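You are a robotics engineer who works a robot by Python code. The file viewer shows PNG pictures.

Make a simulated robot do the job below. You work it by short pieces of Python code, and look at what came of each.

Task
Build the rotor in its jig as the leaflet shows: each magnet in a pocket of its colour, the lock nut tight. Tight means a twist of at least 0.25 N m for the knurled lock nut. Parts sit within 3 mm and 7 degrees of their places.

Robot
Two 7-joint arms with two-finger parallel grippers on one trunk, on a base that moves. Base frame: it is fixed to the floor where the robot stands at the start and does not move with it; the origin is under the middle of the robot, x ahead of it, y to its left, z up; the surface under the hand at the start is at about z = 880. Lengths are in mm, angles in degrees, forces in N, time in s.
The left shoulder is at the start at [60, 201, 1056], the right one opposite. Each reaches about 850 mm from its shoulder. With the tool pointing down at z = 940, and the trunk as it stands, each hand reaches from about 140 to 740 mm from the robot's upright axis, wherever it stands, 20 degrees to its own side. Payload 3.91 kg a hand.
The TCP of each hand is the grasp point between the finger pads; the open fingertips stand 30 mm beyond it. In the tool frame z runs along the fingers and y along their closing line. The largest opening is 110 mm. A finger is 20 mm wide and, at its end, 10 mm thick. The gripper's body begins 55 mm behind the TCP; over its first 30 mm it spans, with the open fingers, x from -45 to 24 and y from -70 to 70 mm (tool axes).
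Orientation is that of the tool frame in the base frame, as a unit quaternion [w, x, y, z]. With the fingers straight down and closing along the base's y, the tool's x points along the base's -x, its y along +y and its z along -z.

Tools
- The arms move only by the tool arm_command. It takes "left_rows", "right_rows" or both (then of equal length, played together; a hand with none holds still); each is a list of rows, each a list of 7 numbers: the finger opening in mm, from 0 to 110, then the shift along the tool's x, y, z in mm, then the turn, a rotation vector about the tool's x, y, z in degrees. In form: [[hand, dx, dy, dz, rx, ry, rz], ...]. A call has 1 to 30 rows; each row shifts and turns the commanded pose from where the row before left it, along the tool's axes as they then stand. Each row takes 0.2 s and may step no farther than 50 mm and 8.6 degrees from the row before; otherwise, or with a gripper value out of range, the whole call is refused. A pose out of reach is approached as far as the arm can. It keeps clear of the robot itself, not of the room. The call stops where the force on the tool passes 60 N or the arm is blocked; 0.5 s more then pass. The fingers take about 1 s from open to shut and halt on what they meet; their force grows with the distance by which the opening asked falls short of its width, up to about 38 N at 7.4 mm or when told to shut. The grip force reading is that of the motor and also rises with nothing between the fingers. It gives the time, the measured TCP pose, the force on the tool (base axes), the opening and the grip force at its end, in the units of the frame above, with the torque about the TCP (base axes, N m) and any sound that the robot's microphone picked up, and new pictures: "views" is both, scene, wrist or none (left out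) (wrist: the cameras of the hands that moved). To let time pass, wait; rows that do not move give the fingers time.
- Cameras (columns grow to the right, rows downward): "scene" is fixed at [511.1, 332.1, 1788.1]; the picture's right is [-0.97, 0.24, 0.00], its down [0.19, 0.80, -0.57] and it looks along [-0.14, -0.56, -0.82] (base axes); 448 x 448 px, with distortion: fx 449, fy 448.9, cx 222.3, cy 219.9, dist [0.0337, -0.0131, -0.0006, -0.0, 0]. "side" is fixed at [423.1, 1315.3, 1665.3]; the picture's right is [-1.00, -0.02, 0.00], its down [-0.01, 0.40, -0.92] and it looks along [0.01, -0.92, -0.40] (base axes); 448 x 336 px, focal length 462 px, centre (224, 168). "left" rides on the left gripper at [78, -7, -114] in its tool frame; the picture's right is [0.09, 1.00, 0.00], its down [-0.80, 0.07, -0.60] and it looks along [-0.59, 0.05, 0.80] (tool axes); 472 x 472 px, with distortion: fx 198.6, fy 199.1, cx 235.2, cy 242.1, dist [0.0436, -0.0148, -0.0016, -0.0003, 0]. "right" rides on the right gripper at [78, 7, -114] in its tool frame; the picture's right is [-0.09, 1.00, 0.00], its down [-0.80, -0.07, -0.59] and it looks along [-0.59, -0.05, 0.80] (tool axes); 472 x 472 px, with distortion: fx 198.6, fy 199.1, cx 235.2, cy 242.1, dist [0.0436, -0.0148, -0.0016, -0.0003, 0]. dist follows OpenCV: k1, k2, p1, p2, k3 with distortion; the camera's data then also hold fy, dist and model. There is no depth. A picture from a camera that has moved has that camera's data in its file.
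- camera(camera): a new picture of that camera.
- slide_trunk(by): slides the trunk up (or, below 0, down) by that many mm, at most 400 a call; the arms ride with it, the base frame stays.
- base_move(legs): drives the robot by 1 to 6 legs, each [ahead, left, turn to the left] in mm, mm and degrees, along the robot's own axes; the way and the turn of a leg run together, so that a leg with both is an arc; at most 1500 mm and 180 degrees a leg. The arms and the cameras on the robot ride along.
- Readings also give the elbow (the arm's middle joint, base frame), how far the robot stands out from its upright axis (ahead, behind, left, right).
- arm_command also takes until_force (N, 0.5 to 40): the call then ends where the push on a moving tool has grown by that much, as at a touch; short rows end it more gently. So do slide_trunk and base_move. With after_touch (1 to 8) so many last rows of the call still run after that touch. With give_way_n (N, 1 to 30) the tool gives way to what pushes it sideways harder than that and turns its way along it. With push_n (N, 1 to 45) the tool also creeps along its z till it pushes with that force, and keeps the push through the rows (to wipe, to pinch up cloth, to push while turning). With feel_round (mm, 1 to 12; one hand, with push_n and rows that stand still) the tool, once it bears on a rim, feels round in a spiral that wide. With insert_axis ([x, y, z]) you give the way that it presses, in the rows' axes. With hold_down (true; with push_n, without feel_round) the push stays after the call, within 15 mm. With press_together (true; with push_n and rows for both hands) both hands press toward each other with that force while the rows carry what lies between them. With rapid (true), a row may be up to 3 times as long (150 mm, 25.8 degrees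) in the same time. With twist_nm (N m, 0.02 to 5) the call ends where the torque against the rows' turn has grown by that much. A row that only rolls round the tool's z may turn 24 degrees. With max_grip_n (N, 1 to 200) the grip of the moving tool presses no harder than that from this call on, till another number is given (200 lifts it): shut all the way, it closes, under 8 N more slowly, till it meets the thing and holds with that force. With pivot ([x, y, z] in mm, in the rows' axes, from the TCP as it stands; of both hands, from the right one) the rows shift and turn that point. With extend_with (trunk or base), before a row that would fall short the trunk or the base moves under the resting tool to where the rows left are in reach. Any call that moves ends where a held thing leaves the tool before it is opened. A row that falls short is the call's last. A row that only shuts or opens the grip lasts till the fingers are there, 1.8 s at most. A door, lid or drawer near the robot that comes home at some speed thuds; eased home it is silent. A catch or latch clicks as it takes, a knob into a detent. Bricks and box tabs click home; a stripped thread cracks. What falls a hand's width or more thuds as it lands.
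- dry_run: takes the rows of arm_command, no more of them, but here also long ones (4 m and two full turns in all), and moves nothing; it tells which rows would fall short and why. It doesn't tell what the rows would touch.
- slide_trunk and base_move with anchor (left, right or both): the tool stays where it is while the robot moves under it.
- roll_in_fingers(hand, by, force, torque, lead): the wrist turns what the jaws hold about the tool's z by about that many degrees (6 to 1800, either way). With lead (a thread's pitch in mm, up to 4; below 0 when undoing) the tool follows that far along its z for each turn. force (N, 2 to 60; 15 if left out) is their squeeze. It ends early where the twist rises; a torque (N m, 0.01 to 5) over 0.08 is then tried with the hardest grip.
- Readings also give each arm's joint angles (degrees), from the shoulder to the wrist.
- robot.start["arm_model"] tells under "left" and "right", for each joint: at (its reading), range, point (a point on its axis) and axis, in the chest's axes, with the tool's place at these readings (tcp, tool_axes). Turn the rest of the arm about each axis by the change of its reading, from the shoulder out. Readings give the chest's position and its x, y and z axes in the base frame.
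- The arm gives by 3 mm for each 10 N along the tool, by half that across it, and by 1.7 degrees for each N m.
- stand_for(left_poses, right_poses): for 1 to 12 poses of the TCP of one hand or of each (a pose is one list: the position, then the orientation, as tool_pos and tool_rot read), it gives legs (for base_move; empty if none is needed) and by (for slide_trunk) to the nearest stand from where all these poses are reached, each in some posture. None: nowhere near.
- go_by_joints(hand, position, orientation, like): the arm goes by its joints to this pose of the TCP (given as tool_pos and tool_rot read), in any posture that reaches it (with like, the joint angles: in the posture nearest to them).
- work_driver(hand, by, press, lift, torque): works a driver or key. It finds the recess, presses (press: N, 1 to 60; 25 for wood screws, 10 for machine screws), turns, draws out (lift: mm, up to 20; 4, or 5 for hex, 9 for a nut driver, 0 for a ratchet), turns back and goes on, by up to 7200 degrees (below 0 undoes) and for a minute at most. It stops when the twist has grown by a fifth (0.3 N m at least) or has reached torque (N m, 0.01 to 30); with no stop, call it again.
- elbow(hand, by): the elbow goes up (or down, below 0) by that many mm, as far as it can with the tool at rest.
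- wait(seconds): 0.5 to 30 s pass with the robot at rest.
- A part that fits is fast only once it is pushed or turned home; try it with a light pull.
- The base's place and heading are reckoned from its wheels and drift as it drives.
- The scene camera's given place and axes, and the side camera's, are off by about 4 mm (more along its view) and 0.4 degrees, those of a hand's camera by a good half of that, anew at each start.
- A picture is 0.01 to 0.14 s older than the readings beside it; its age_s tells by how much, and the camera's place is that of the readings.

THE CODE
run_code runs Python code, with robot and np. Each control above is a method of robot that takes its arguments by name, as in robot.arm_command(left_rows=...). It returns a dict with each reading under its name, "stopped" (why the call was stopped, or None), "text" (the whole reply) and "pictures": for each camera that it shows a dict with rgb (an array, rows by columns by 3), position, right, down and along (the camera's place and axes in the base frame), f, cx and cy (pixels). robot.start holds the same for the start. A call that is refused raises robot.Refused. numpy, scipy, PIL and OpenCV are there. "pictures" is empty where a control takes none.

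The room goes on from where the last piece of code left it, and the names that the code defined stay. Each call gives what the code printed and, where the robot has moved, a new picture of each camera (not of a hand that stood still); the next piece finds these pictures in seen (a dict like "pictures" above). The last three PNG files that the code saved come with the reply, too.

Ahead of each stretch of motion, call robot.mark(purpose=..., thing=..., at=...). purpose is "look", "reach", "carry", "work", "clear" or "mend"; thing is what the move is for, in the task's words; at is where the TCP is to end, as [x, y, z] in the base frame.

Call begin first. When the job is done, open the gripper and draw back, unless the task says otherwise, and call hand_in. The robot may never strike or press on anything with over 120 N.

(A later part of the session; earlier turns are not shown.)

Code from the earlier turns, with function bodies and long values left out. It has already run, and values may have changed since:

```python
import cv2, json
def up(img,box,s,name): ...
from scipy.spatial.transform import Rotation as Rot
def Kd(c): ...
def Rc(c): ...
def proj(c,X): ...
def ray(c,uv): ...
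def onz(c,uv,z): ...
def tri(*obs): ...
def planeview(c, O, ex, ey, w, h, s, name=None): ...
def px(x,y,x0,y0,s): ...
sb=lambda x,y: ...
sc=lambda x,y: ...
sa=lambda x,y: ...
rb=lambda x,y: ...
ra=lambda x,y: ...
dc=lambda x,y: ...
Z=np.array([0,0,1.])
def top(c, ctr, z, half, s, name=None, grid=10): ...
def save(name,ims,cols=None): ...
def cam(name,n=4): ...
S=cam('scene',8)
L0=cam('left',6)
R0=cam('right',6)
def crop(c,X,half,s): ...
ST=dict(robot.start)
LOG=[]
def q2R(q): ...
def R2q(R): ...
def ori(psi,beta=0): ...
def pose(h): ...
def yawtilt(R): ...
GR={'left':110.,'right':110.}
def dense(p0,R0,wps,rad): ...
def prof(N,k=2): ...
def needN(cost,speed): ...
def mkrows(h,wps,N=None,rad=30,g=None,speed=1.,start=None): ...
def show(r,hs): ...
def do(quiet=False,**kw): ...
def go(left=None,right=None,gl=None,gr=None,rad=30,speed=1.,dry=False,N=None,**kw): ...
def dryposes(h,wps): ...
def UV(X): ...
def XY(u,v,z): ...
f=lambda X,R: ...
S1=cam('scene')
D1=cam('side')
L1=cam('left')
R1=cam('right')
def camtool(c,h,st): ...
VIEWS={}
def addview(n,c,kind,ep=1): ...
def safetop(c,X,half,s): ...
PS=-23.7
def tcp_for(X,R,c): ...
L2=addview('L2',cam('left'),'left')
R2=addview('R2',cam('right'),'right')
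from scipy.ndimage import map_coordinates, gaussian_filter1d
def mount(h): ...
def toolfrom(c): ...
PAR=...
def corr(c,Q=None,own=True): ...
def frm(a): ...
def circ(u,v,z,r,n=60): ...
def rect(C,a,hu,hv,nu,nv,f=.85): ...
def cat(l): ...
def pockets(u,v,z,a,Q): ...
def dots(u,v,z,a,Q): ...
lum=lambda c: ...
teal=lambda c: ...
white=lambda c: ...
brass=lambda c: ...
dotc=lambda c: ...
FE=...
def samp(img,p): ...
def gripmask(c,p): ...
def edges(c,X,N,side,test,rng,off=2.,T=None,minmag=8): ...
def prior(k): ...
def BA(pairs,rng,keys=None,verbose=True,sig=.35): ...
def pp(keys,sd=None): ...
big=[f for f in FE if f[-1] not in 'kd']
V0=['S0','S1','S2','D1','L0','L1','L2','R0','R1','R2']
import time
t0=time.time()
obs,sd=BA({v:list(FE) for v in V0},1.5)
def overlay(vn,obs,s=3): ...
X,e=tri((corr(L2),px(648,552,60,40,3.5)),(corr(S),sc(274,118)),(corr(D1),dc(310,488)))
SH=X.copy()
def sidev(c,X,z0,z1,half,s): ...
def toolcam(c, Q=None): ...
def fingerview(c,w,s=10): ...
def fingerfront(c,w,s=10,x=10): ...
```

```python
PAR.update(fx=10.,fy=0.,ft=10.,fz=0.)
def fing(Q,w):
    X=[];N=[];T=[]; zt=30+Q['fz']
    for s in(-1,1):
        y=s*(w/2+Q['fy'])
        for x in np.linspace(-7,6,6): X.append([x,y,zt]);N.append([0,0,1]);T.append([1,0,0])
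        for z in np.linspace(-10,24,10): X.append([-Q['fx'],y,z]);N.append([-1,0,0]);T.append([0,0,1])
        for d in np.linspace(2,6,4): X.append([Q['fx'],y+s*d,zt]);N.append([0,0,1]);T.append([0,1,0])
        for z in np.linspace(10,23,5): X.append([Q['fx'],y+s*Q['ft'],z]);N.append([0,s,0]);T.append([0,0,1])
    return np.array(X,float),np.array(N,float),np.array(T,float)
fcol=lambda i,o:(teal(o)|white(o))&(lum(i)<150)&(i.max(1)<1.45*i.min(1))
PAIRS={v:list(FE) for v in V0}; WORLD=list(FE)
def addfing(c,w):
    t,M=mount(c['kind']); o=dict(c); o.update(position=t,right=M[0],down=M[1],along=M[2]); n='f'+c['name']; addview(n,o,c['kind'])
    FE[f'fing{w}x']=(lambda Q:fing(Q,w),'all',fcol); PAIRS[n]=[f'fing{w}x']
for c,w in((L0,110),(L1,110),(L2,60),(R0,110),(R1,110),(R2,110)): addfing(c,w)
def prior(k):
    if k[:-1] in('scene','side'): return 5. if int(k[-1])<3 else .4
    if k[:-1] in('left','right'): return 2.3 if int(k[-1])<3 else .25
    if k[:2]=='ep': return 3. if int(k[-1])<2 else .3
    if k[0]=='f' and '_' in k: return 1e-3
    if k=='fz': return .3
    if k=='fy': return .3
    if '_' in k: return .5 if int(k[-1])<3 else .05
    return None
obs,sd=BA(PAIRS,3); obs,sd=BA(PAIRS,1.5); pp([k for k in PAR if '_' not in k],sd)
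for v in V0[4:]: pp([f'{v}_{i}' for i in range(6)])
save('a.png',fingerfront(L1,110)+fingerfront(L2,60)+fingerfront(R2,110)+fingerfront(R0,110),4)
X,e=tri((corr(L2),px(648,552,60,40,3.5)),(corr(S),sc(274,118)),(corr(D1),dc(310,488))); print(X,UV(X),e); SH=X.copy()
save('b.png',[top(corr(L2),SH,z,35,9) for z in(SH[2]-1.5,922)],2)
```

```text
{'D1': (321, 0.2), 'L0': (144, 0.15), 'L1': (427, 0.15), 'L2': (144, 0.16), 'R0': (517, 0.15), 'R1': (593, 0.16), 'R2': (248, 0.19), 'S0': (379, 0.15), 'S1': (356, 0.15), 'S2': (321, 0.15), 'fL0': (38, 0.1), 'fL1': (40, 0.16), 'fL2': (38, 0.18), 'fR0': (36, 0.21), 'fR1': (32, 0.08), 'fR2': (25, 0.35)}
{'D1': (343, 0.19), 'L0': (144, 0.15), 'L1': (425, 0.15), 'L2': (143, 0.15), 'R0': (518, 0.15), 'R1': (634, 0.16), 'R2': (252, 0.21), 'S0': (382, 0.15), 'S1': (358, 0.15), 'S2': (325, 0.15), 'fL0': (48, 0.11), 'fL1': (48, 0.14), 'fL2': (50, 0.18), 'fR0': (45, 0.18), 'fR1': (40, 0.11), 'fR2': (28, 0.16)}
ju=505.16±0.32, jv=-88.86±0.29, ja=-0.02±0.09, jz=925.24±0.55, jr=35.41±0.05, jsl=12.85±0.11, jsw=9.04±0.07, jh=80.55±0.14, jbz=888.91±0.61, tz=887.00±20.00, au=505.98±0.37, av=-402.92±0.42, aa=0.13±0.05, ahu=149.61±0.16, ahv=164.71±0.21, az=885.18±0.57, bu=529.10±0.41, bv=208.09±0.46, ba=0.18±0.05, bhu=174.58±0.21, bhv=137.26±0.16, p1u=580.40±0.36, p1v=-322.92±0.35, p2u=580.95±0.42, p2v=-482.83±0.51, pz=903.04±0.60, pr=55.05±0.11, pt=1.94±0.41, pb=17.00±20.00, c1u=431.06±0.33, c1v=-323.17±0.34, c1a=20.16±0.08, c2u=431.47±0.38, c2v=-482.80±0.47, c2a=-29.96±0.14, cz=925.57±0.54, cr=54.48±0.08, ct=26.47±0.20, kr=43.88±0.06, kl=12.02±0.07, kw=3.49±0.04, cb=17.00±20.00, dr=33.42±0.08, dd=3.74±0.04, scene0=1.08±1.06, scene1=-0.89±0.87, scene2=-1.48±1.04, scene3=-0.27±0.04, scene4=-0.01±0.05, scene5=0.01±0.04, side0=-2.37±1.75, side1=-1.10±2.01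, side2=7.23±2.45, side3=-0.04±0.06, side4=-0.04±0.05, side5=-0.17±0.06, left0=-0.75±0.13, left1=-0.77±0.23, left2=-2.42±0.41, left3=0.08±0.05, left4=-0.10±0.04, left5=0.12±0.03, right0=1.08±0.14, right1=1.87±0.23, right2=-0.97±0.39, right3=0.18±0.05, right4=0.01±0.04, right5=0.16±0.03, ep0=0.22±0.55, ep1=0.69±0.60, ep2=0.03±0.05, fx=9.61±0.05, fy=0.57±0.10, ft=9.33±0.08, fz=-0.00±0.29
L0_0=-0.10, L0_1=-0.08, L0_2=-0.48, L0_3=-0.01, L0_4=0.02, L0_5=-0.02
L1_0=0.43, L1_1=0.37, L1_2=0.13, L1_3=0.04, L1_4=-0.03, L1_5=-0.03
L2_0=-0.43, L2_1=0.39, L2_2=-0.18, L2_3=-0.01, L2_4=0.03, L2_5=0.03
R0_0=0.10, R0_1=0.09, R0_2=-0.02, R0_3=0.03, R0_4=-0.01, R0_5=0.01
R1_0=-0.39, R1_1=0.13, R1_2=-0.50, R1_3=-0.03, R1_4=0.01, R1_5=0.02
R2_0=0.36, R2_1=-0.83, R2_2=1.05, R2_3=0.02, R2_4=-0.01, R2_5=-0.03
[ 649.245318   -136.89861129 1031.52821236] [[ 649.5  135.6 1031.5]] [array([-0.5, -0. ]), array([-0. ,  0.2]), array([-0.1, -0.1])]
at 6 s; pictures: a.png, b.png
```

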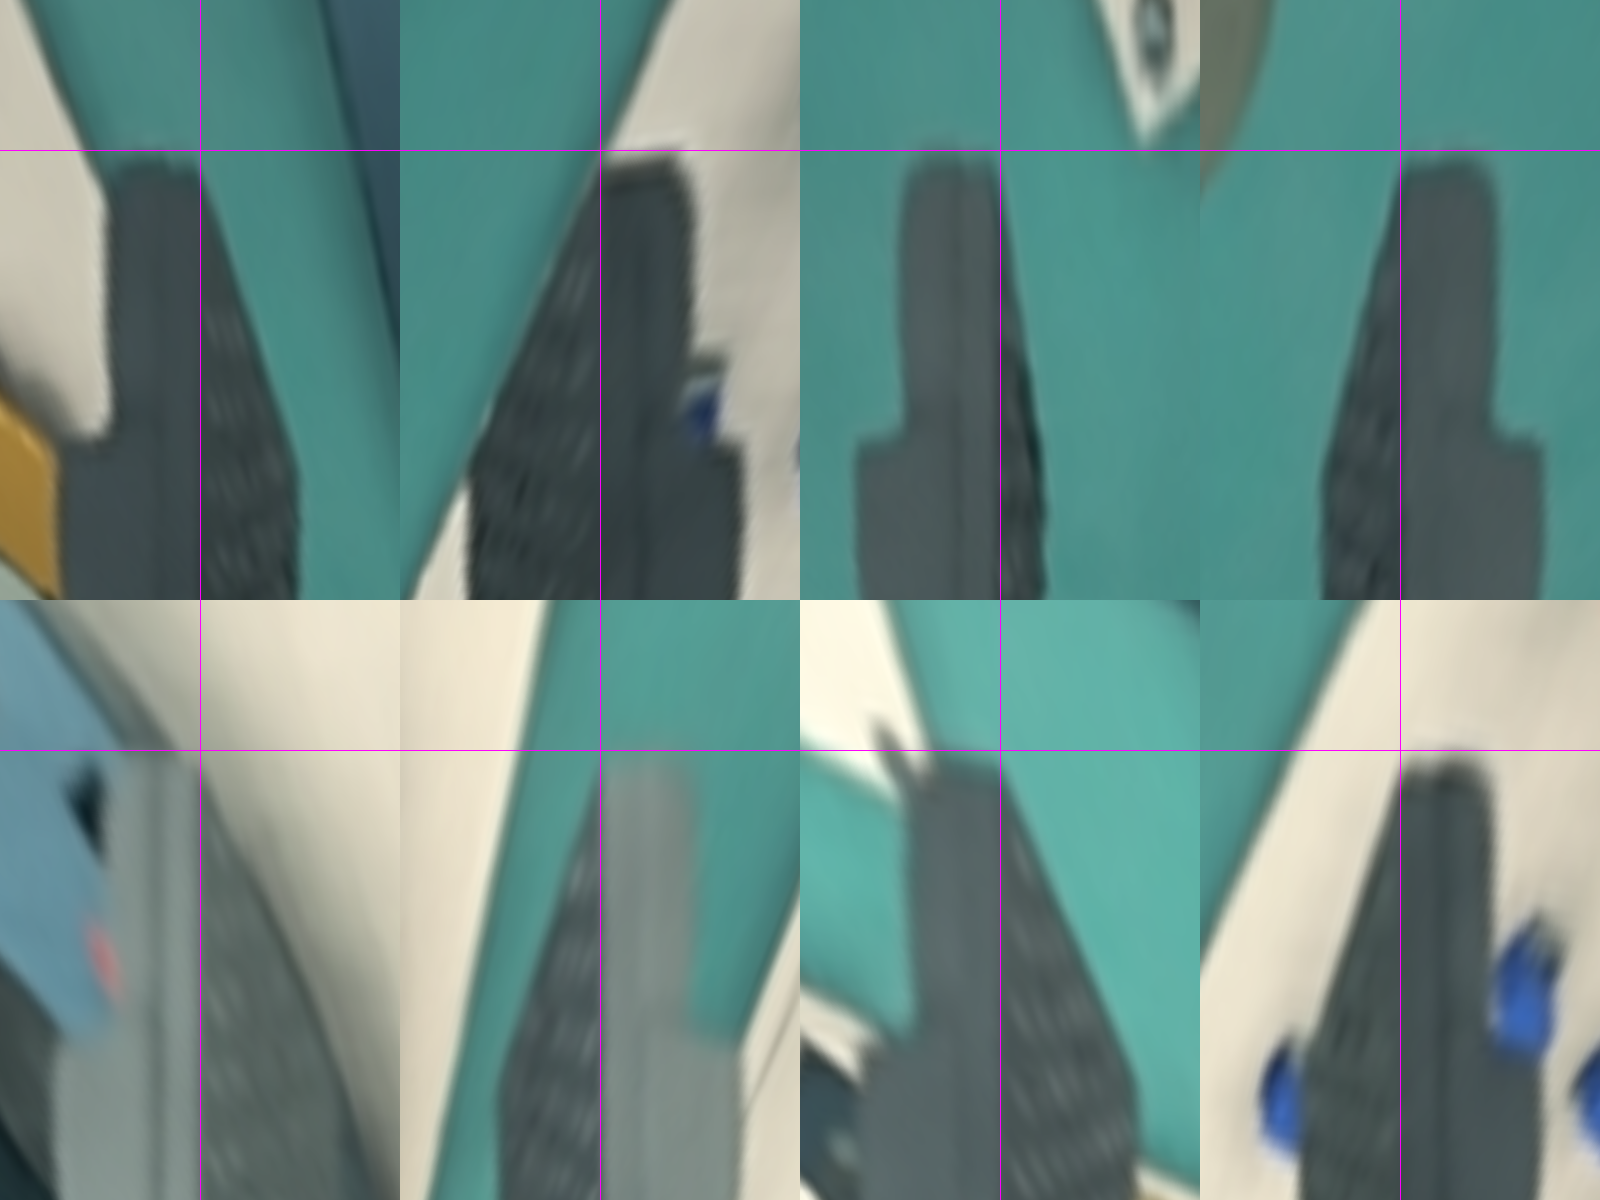

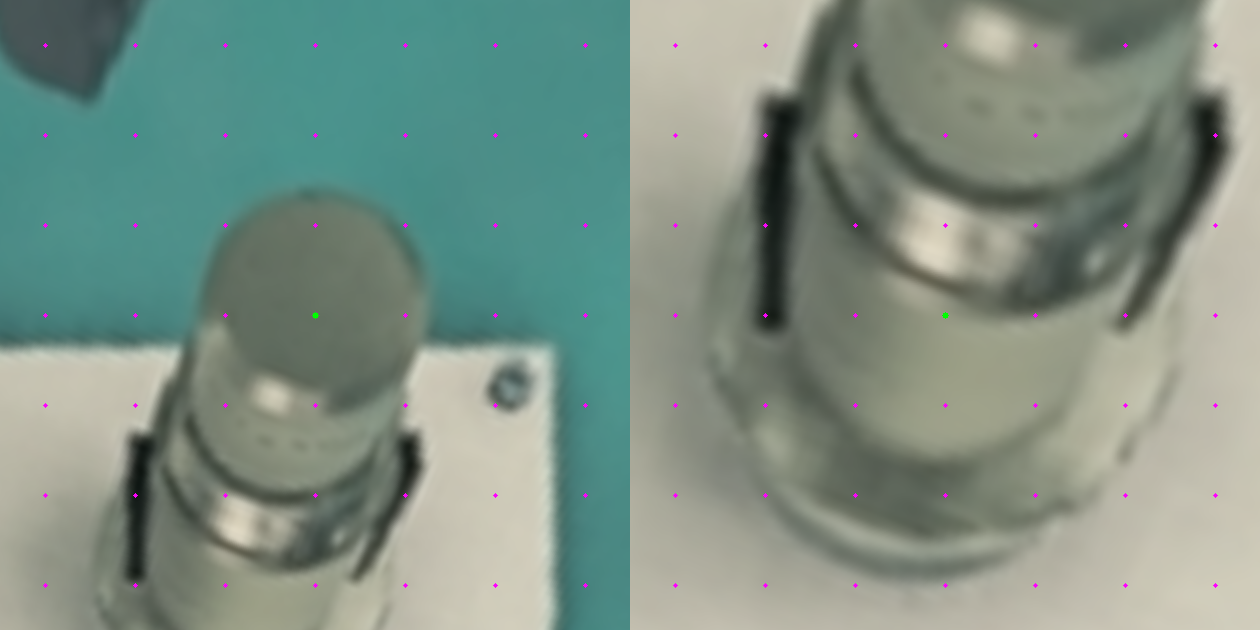

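```python
def truetool(c):
    cc=corr(c); tc=toolcam(c); R=Rc(cc).T@Rc(tc); return cc['position']-R@tc['position'],Rot.from_matrix(R)
CUR={'left':truetool(L2),'right':truetool(R2)}   # best estimate of present pose, advanced by commands
def pose(h): return CUR[h]
def advance(h,rows):
    p,R=CUR[h]
    for w in rows: p=p+R.apply(w[1:4]); R=R*Rot.from_rotvec(w[4:7],degrees=True)
    CUR[h]=(p,R)
def show(r,hs):
    for h in hs:
        p=np.array(r[h+'_tool_pos']); y=yawtilt(q2R(r[h+'_tool_rot']))
        print(h,'UV',UV(p)[0],'read-cur',UV(p-CUR[h][0])[0],'yaw',round(float(y[0]-PS),1),y[1].round(1).tolist(),'F',UV(np.array(r[h+'_wrist_force']))[0],'T',(UV(100*np.array(r[h+'_wrist_torque']))[0]/100).round(2),'w',r[h+'_width'],r[h+'_gripper_force'])
    ex=[l for l in r['text'].split('\n') if not any(l.startswith(k) for k in('left_','right_','trunk','robot x','stands','chest','t:','left joints','right joints'))]
    print('  t',r.get('t'),'stopped',r['stopped'],ex)
def do(quiet=False,**kw):
    r=robot.arm_command(**kw); ST.update(r); LOG.append(r)
    hs=[h for h in('left','right') if kw.get(h+'_rows')]
    for h in hs:
        GR[h]=kw[h+'_rows'][-1][0]
        if r['stopped'] or any(k in kw for k in('push_n','give_way_n')): CUR[h]=(np.array(r[h+'_tool_pos'],float),q2R(r[h+'_tool_rot']))
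        else: advance(h,kw[h+'_rows'])
    if not quiet: show(r,hs)
    return r
NV={'left':3,'right':3}
def locate(h,feats,n=3,upd=True,extra=(),rng=2.):
    nm=h[0].upper()+str(NV[h]); NV[h]+=1; c=addview(nm,cam(h,n),h); ks=[f'{nm}_{i}' for i in range(6)]+list(extra)
    for k in ks: PAR.setdefault(k,0.)
    BA({nm:feats},rng+1,ks,verbose=False); obs,sd=BA({nm:feats},1.5,ks,verbose=False); c['obs']=obs; c['feats']=list(feats)
    p,R=truetool(c); y=yawtilt(R)
    print(nm,'n',sum(len(o[2]) for o in obs),'vis UV',UV(p)[0],'yaw',round(float(y[0]-PS),2),y[1].tolist(),'vis-cur',UV(p-CUR[h][0])[0],(CUR[h][1].inv()*R).as_rotvec(degrees=True).round(2),'own',np.round([PAR[k] for k in ks[:6]],2),'sd',np.round([sd[k] for k in ks[:3]],2))
    if extra: pp(extra,sd)
    if upd: CUR[h]=(p,R)
    return c
def grip(h,w,n=1,**kw): return do(**{h+'_rows':[[w,0,0,0,0,0,0]]*n},**kw)
tg=np.array([SH[0],SH[1],1039.])
robot.mark(purpose='reach',thing='shaft',at=tg.tolist())
go(left=[(tg+[0,0,35],ori(-50)),(tg,ori(-50))],gl=40,speed=.5,rad=10)
c=locate('left',WORLD)
save('a.png',[top(corr(c),SH,z,35,9) for z in(SH[2]-1.5,922)],2)
```

```text
left UV [ 651.4  136.9 1038.7] read-cur [ 1.9  1.3 -0.3] yaw -26.3 [-0.1, -0.2, 0.0] F [0.3 0.1 0.5] T [-0.01  0.    0.03] w 39.9 0.0
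  t 7.2 stopped None []
L3 n 60 vis UV [ 651.   136.8 1039.6] yaw -26.32 [-0.1, -0.13, 0.0] vis-cur [1.5 1.2 0.6] [-0.1  -0.13  0.02] own [-1.32 -0.03  1.08 -0.    0.07  0.07] sd [0.24 0.24 0.15]
at 7 s; pictures: scene, left, side, a.png
```

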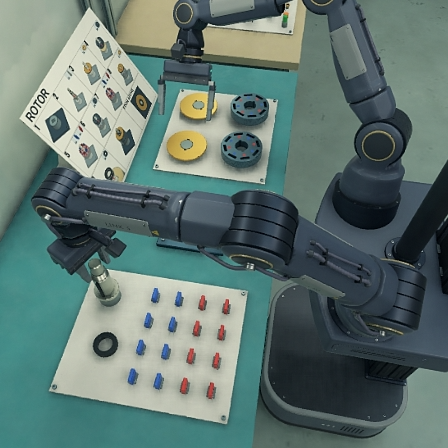

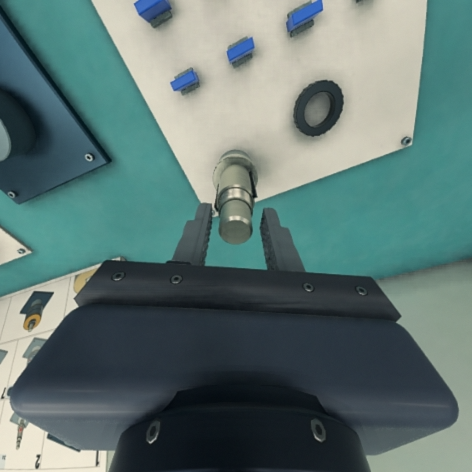

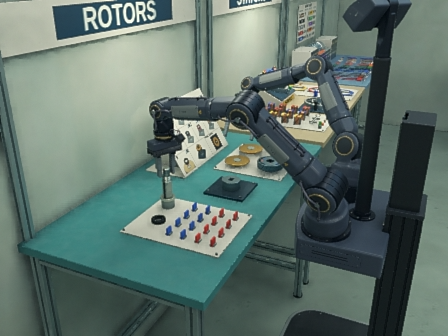

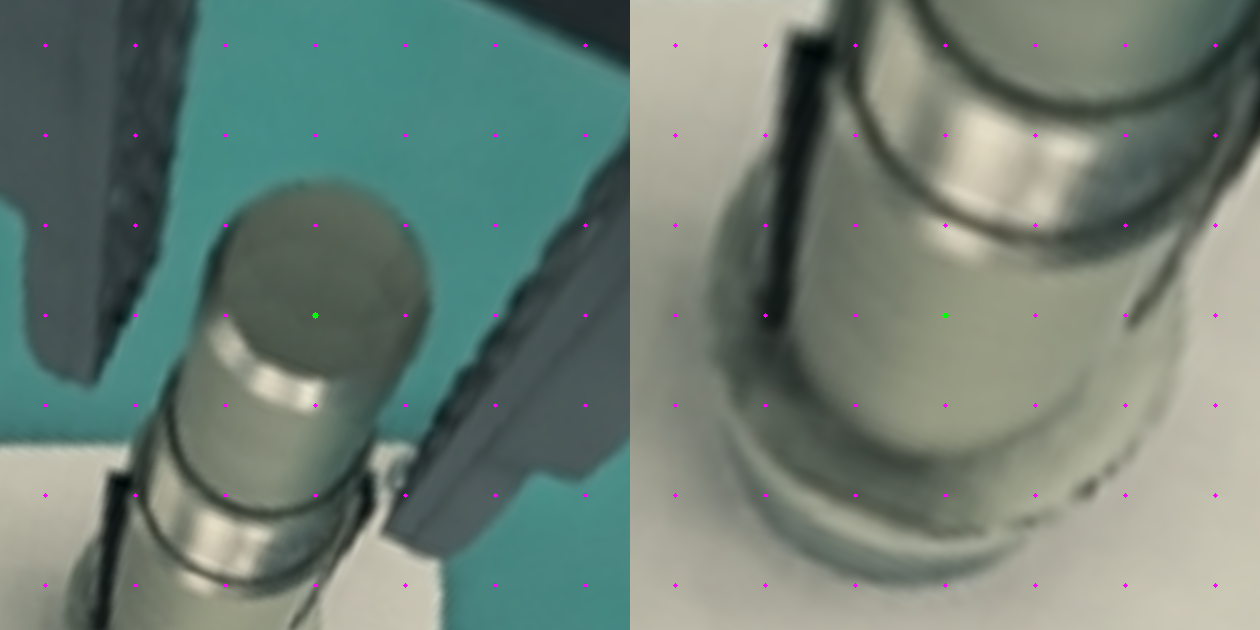

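```python
go(left=[(np.array([SH[0],SH[1],1040.]),ori(-50))],gl=30,N=1,quiet=True)
r=grip('left',0)
c=locate('left',WORLD)
save('a.png',[top(corr(c),SH,z,35,9) for z in(1033,922)],2)
```

```text
left UV [ 649.7  136.8 1039.5] read-cur [ 0.2  1.2 -0.5] yaw -26.3 [-0.0, -0.1, 0.0] F [1.1 1.3 0.8] T [-0.04 -0.02  0.01] w 24.6 37.4
  t 8.8 stopped None []
L4 n 66 vis UV [ 649.3  136.1 1040.8] yaw -26.31 [-0.0, -0.06, 0.0] vis-cur [-0.2  0.5  0.8] [-0.   -0.06  0.01] own [-1.09 -0.15  0.93 -0.07  0.09  0.  ] sd [0.24 0.23 0.12]
at 9 s; pictures: scene, left, side, a.png
```

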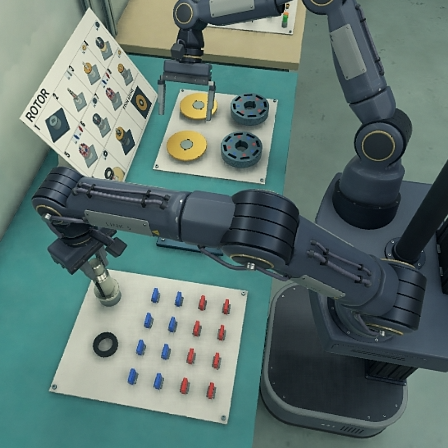

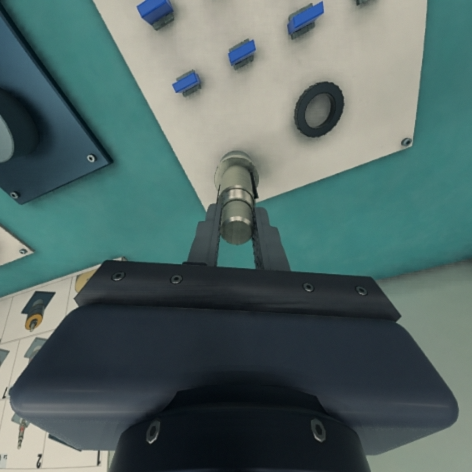

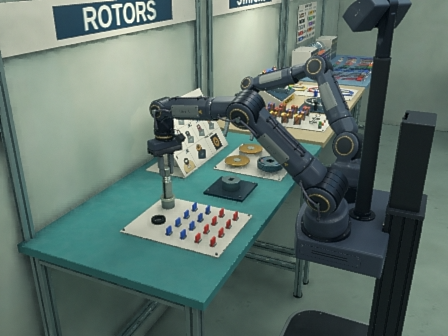

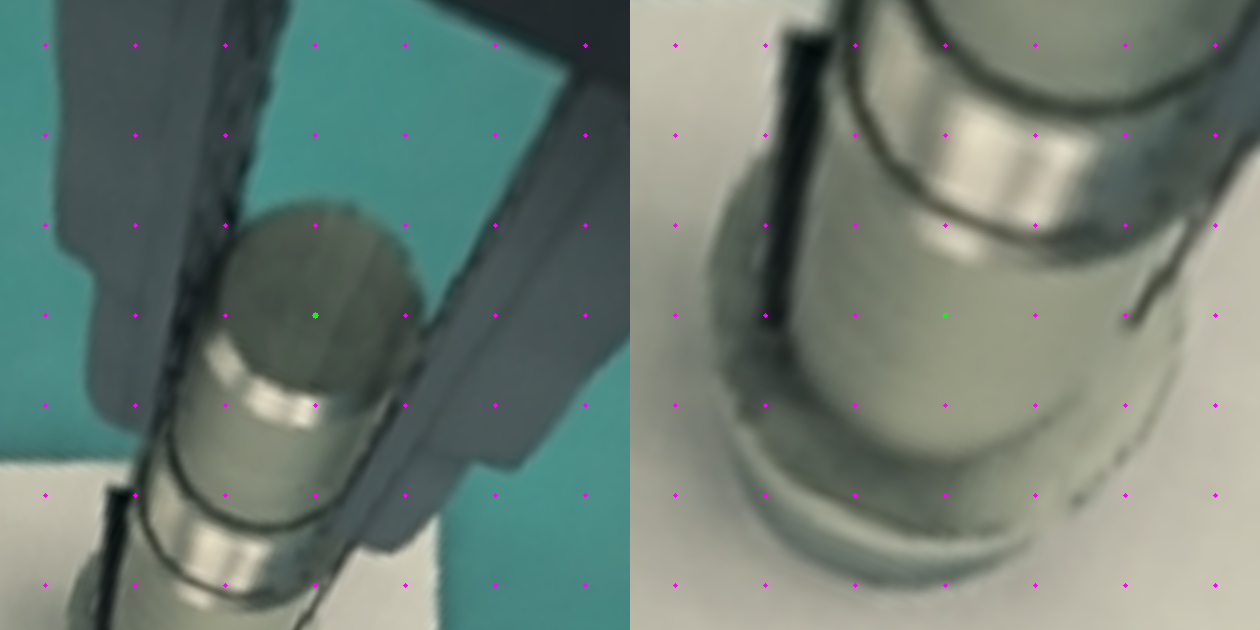

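```python
p,R=CUR['left']; tg=XY(PAR['ju']-.3,PAR['jv']+.3,1088)
robot.mark(purpose='carry',thing='shaft',at=XY(PAR['ju'],PAR['jv'],1052).tolist())
go(left=[(p+[0,0,62],ori(-50)),(tg+[0,0,14],ori(-50)),(tg,ori(-50))],rad=22,speed=.6)
c=locate('left',WORLD); Rx=cam('right'); Rx['kind']='right'; Rx['name']='R2'; Dx=cam('side'); Dx['kind']='side'; Sx=cam('scene'); Sx['kind']='scene'
J=XY(PAR['ju'],PAR['jv'],PAR['jz'])
save('a.png',[sidev(corr(k),J,890,1070,45,5) for k in(Dx,Rx,c)])
save('b.png',[top(corr(c),J,z,40,8) for z in(925.2,970)]+[top(corr(Sx),SH,z,40,8) for z in (914,)],3)
```

```text
left UV [ 505.2  -88.2 1086.4] read-cur [ 0.3  0.4 -1.6] yaw -26.2 [-0.0, 0.3, -0.0] F [ 0.3 -0.3 -8.8] T [0.01 0.   0.03] w 24.6 38.2
  t 12.6 stopped None []
L5 n 355 vis UV [ 504.8  -89.8 1086.7] yaw -26.3 [-0.11, 0.28, -0.0] vis-cur [-0.1 -1.2 -1.3] [-0.11  0.28 -0.  ] own [-0.77  0.23  1.02 -0.04  0.02 -0.06] sd [0.2  0.17 0.1 ]
at 13 s; pictures: scene, left, side, a.png, b.png
```

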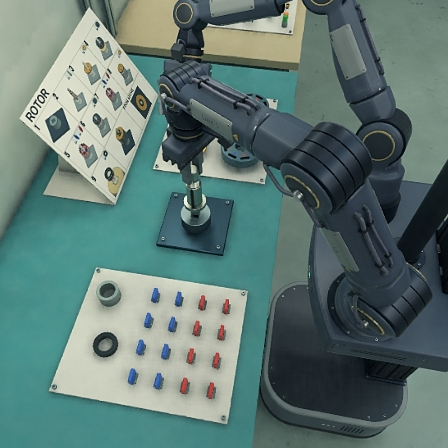

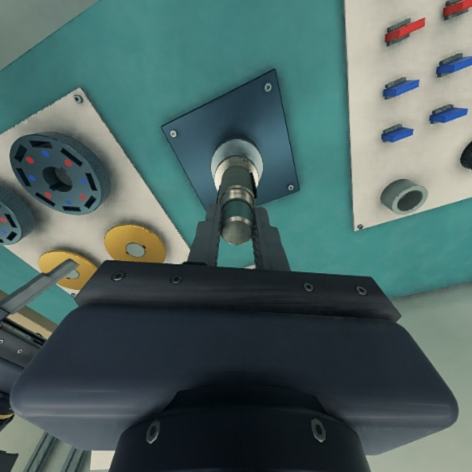

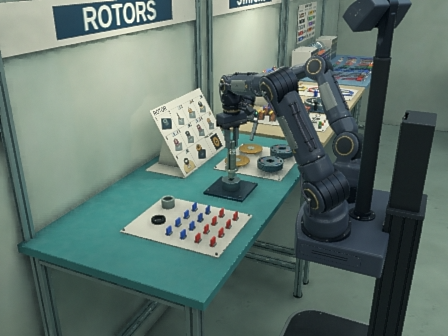

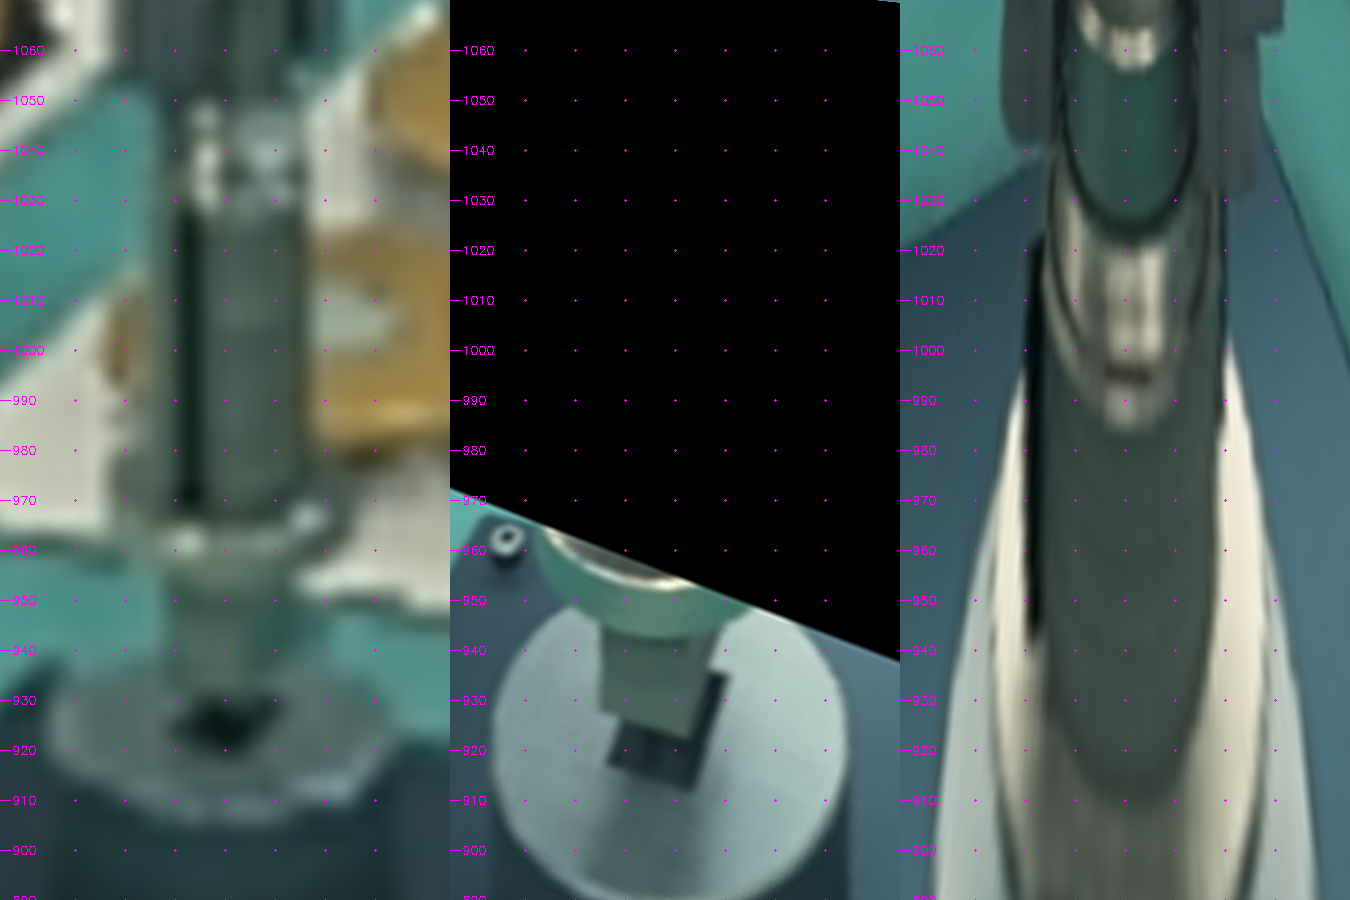

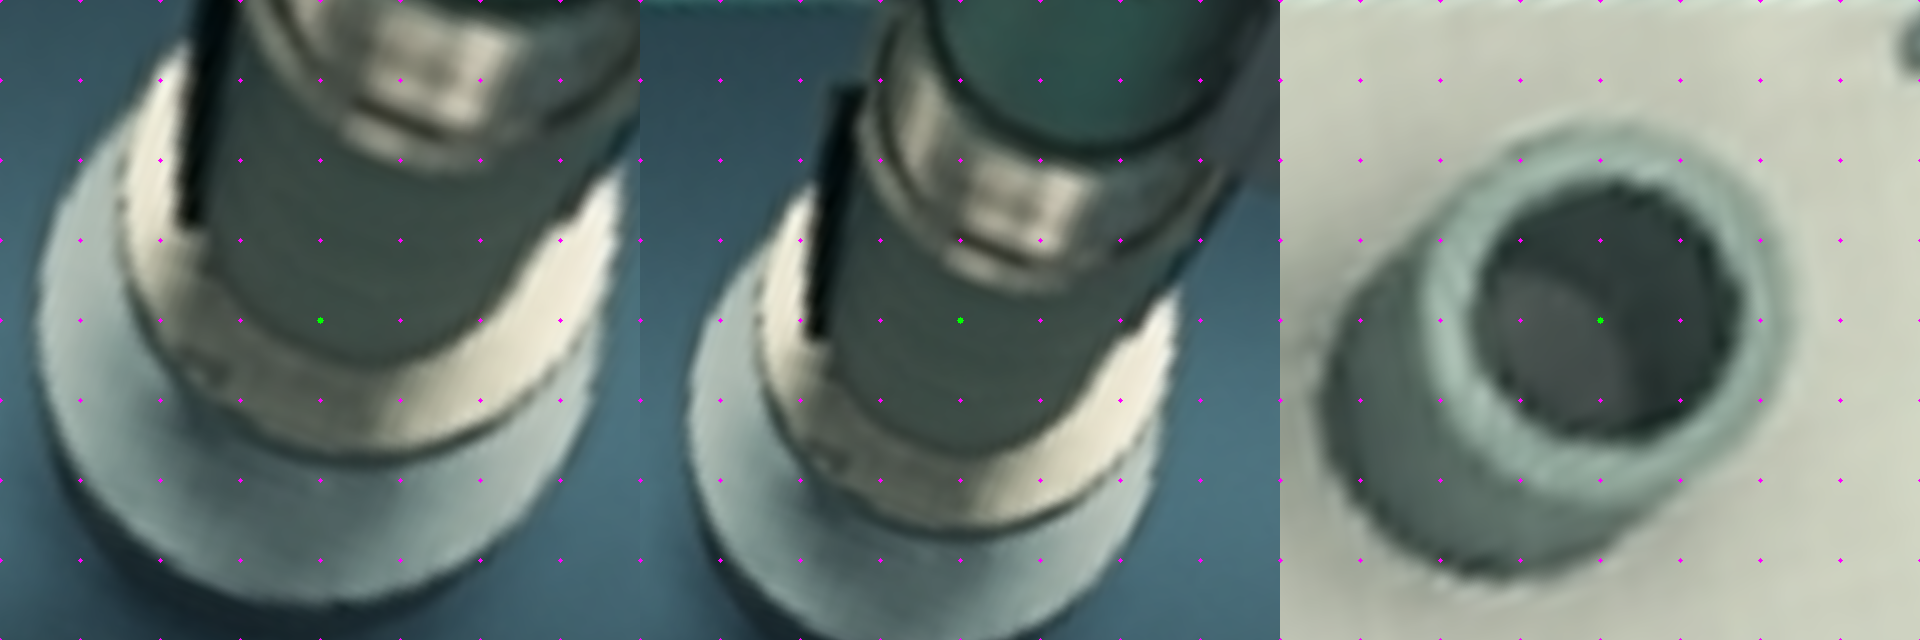

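```python
def line(h,tg,R,step,g=None):
    p0,R0=CUR[h]; n=max(1,int(np.ceil(np.linalg.norm(tg-p0)/step))); return seq(h,[(p0+(tg-p0)*(i+1)/n,R) for i in range(n)],g)
def seq(h,poses,g=None):
    p,R=CUR[h]; rows=[]
    for i,(q,Q) in enumerate(poses):
        gg=GR[h] if g is None else (g[i] if isinstance(g,list) else g)
        rows.append([float(gg)]+list(map(float,R.inv().apply(np.array(q)-p)))+list(map(float,(R.inv()*Q).as_rotvec(degrees=True)))); p,R=np.array(q,float),Q
    return rows
zs=[1084,1081,1078,1075,1071,1066,1061,1057,1054,1052,1050.5,1049,1047.5]
r=do(left_rows=seq('left',[(XY(504.8,-88.4,z),ori(-50)) for z in zs]),until_force=9)
c=locate('left',WORLD)
```

```text
left UV [ 505.2  -88.2 1047.2] read-cur [ 0.4  0.2 -0.3] yaw -26.2 [0.0, 0.1, 0.0] F [ 0.1  0.5 -8.1] T [ 0.02 -0.03  0.  ] w 24.6 37.8
  t 15.6 stopped None []
L6 n 260 vis UV [ 504.9  -88.9 1048.3] yaw -26.24 [-0.07, -0.03, 0.0] vis-cur [ 0.1 -0.5  0.8] [-0.07 -0.03 -0.06] own [ 0.24  0.19  0.75 -0.01  0.03 -0.03] sd [0.18 0.17 0.1 ]
at 16 s; pictures: scene, left, side
```

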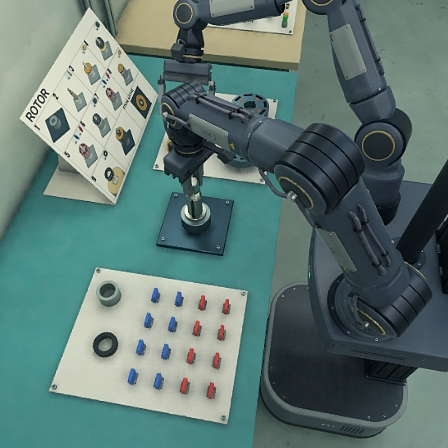

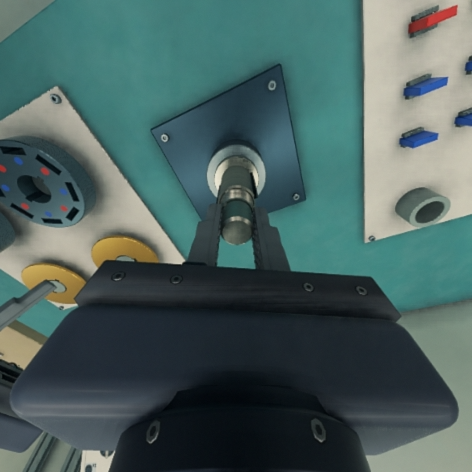

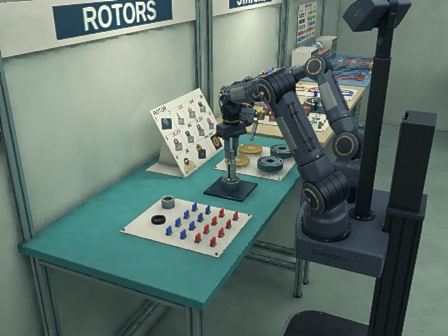

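```python
r=do(left_rows=[[0,0,0,1.5,0,0,0]]*8,until_force=12)
c=locate('left',WORLD); cr=locate('right',WORLD)
save('a.png',[sidev(corr(k),J,890,1070,45,5) for k in(cr,c)])
```

```text
left UV [ 505.1  -88.2 1047.2] read-cur [0. 0. 0.] yaw -26.2 [0.0, 0.0, -0.0] F [ 0.4  0.7 -6.3] T [ 0.   -0.05  0.04] w 24.6 37.9
  t 16.9 stopped stopped in row 4 (left hand): the force on the tool changed by as much as was asked; the commanded pose now lies on the row's line, as far along as the tool got ["stopped in row 4 (left hand): the force on the tool changed by as much as was asked; the commanded pose now lies on the row's line, as far along as the tool got"]
L7 n 256 vis UV [ 504.9  -88.9 1048.3] yaw -26.23 [-0.09, -0.07, 0.0] vis-cur [-0.2 -0.7  1.1] [-0.09 -0.07  0.03] own [ 0.18  0.12  0.77 -0.01  0.03 -0.03] sd [0.18 0.17 0.11]
R3 n 233 vis UV [ 578.  -336.1 1029.8] yaw -89.96 [0.03, 34.98, 0.01] vis-cur [ 0.3 -0.6 -0.4] [0.08 0.06 0.02] own [ 1.05 -0.99  0.69  0.   -0.07 -0.07] sd [0.22 0.18 0.15]
at 17 s; pictures: scene, side, a.png
```

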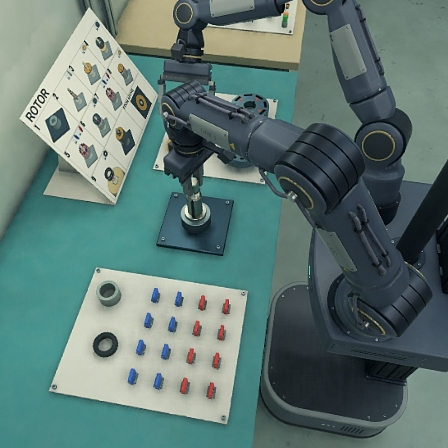

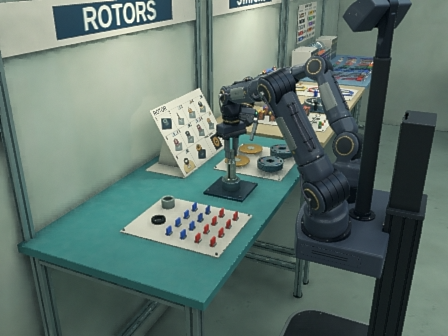

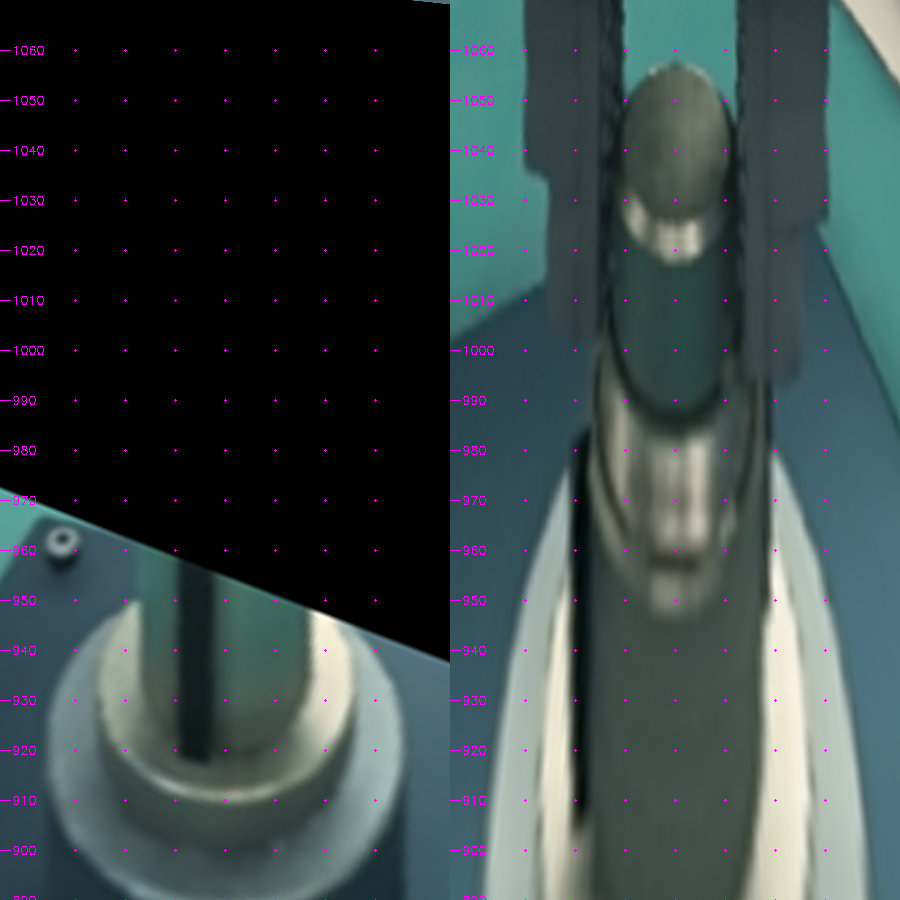

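```python
robot.mark(purpose='work',thing='shaft',at=CUR['left'][0].tolist())
r=do(left_rows=[[0,0,0,2.5,0,0,0]]*3+[[0,0,0,0,0,0,0]]*2)
c=locate('left',WORLD,upd=False)
r=do(left_rows=[[0,0,0,-3,0,0,0]]*3+[[0,0,0,-1.5,0,0,0]]+[[0,0,0,0,0,0,0]]*2)
c=locate('left',WORLD,upd=False)
```

```text
left UV [ 504.9  -88.2 1047.2] read-cur [0.1 0.7 6.4] yaw -26.2 [0.0, 0.0, -0.0] F [ 1.3  1.5 10.1] T [0.16 0.11 0.  ] w 24.6 38.1
  t 18.0 stopped None []
L8 n 257 vis UV [ 504.8  -88.9 1048.3] yaw -26.24 [-0.1, -0.12, 0.0] vis-cur [-0.1 -0.   7.5] [-0.02 -0.05  0.  ] own [ 0.19  0.11  0.79 -0.02  0.04 -0.03] sd [0.18 0.18 0.11]
left UV [ 504.6  -88.5 1050.2] read-cur [-0.2  0.4 -1.1] yaw -26.3 [0.0, -0.3, -0.0] F [  0.2   0.2 -10.1] T [-0.   -0.01  0.01] w 24.6 38.0
  t 19.3 stopped None []
L9 n 267 vis UV [ 505.   -88.9 1051.2] yaw -26.32 [-0.01, 0.02, -0.0] vis-cur [ 0.2  0.  -0.1] [0.08 0.09 0.09] own [-0.17  0.12 -0.29  0.05 -0.02  0.02] sd [0.18 0.18 0.1 ]
at 19 s; pictures: scene, left, side
```

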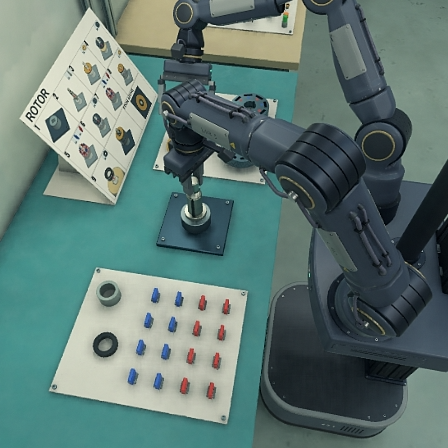

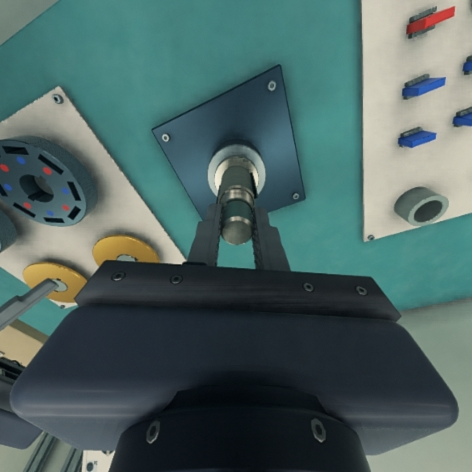

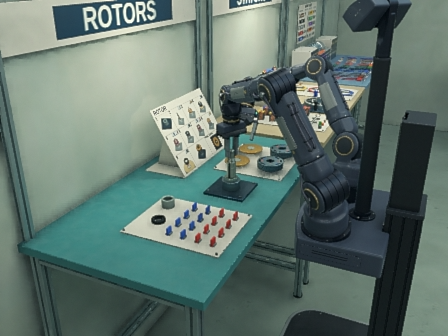

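```python
cr2=locate('right',WORLD)
def withcirc(im,half,s,rs,ctr=(0,0)):
    for r_ in rs: cv2.circle(im,(int((half-ctr[1])*s*16),int((half-ctr[0])*s*16)),int(r_*s*16),(255,255,0),1,cv2.LINE_AA,4)
    return im
save('a.png',[withcirc(top(corr(k),J,z,42,8),42,8,[25.5,35.4]) for k in(cr,cr2) for z in(PAR['jz'],PAR['jz']+8)],2)
```

```text
R4 n 233 vis UV [ 578.  -336.2 1030.1] yaw -89.96 [0.02, 34.98, 0.01] vis-cur [ 0.  -0.1  0.3] [-0.    0.01 -0.01] own [ 1.09 -1.    0.79  0.01 -0.07 -0.07] sd [0.22 0.18 0.15]
at 19 s; pictures: a.png
```

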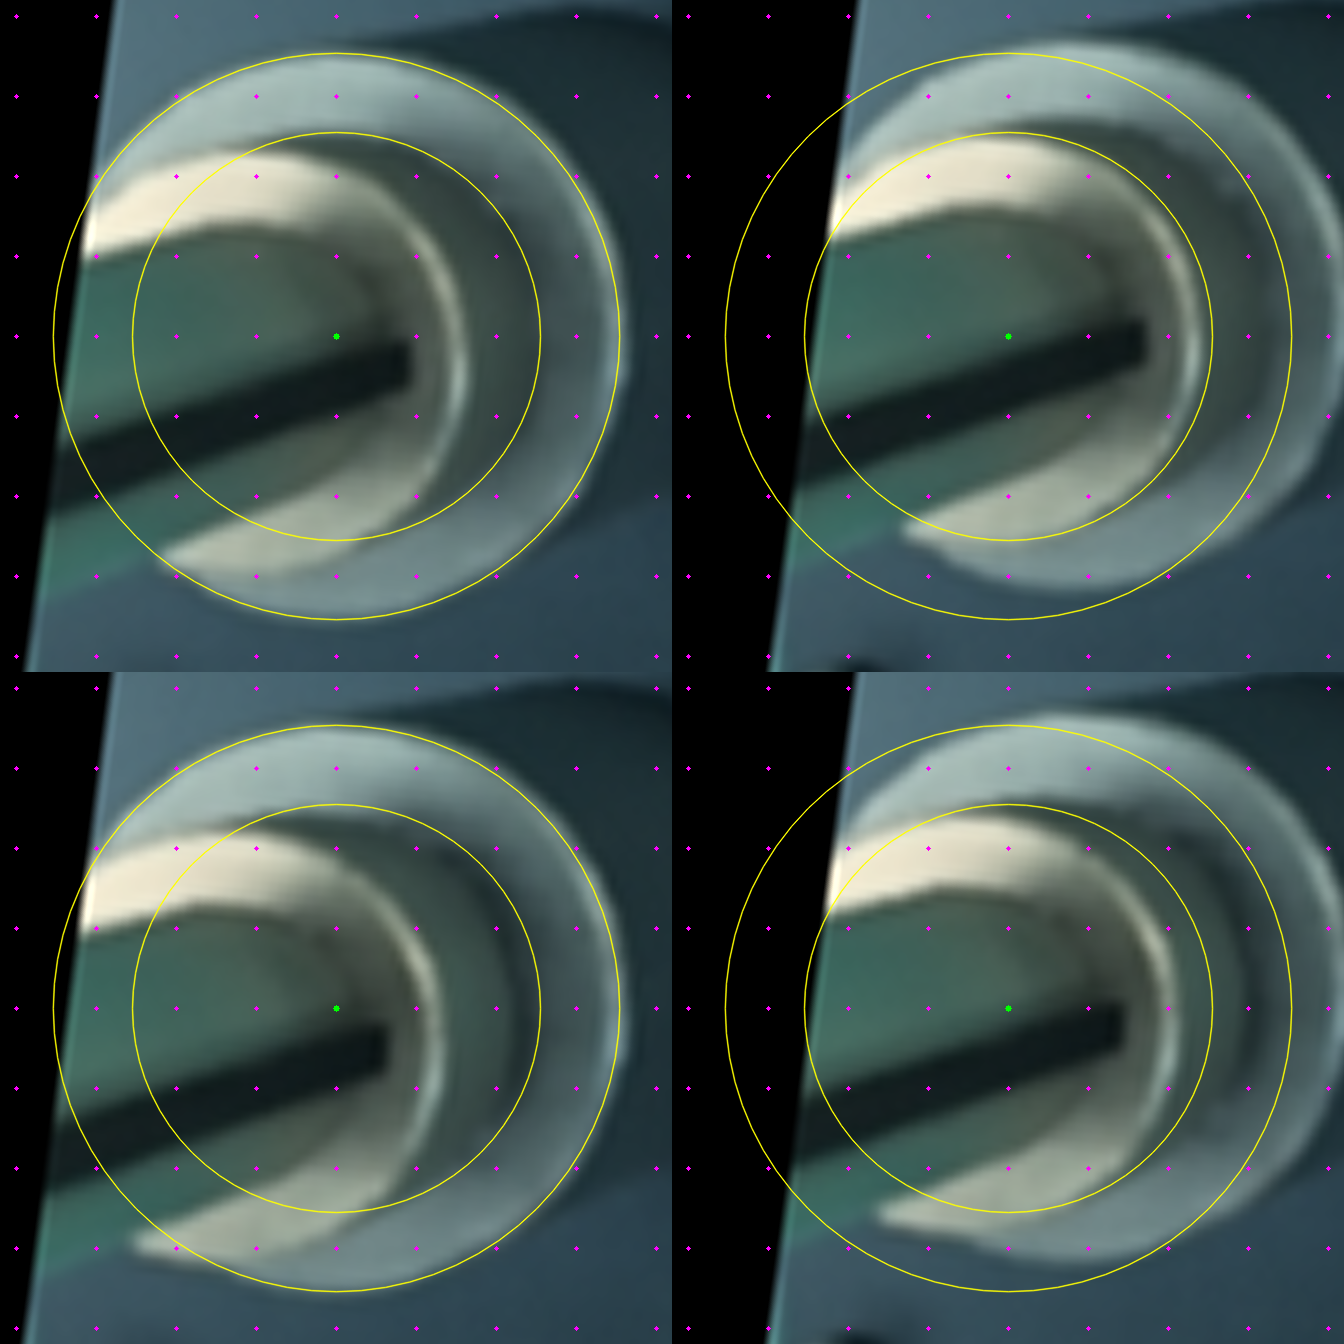

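```python
P1=XY(PAR['p1u'],PAR['p1v'],PAR['pz'])
save('a.png',[withcirc(top(corr(k),P1,PAR['pz'],28,14),28,14,[17.3]) for k in(cr2,R1)],2)
save('b.png',[top(corr(k),XY(476,200,0),z,115,3.5) for k,z in((L0,912),(L2,912),(L1,912),(S1,912))],2)
```

```text
at 19 s; pictures: a.png, b.png
```

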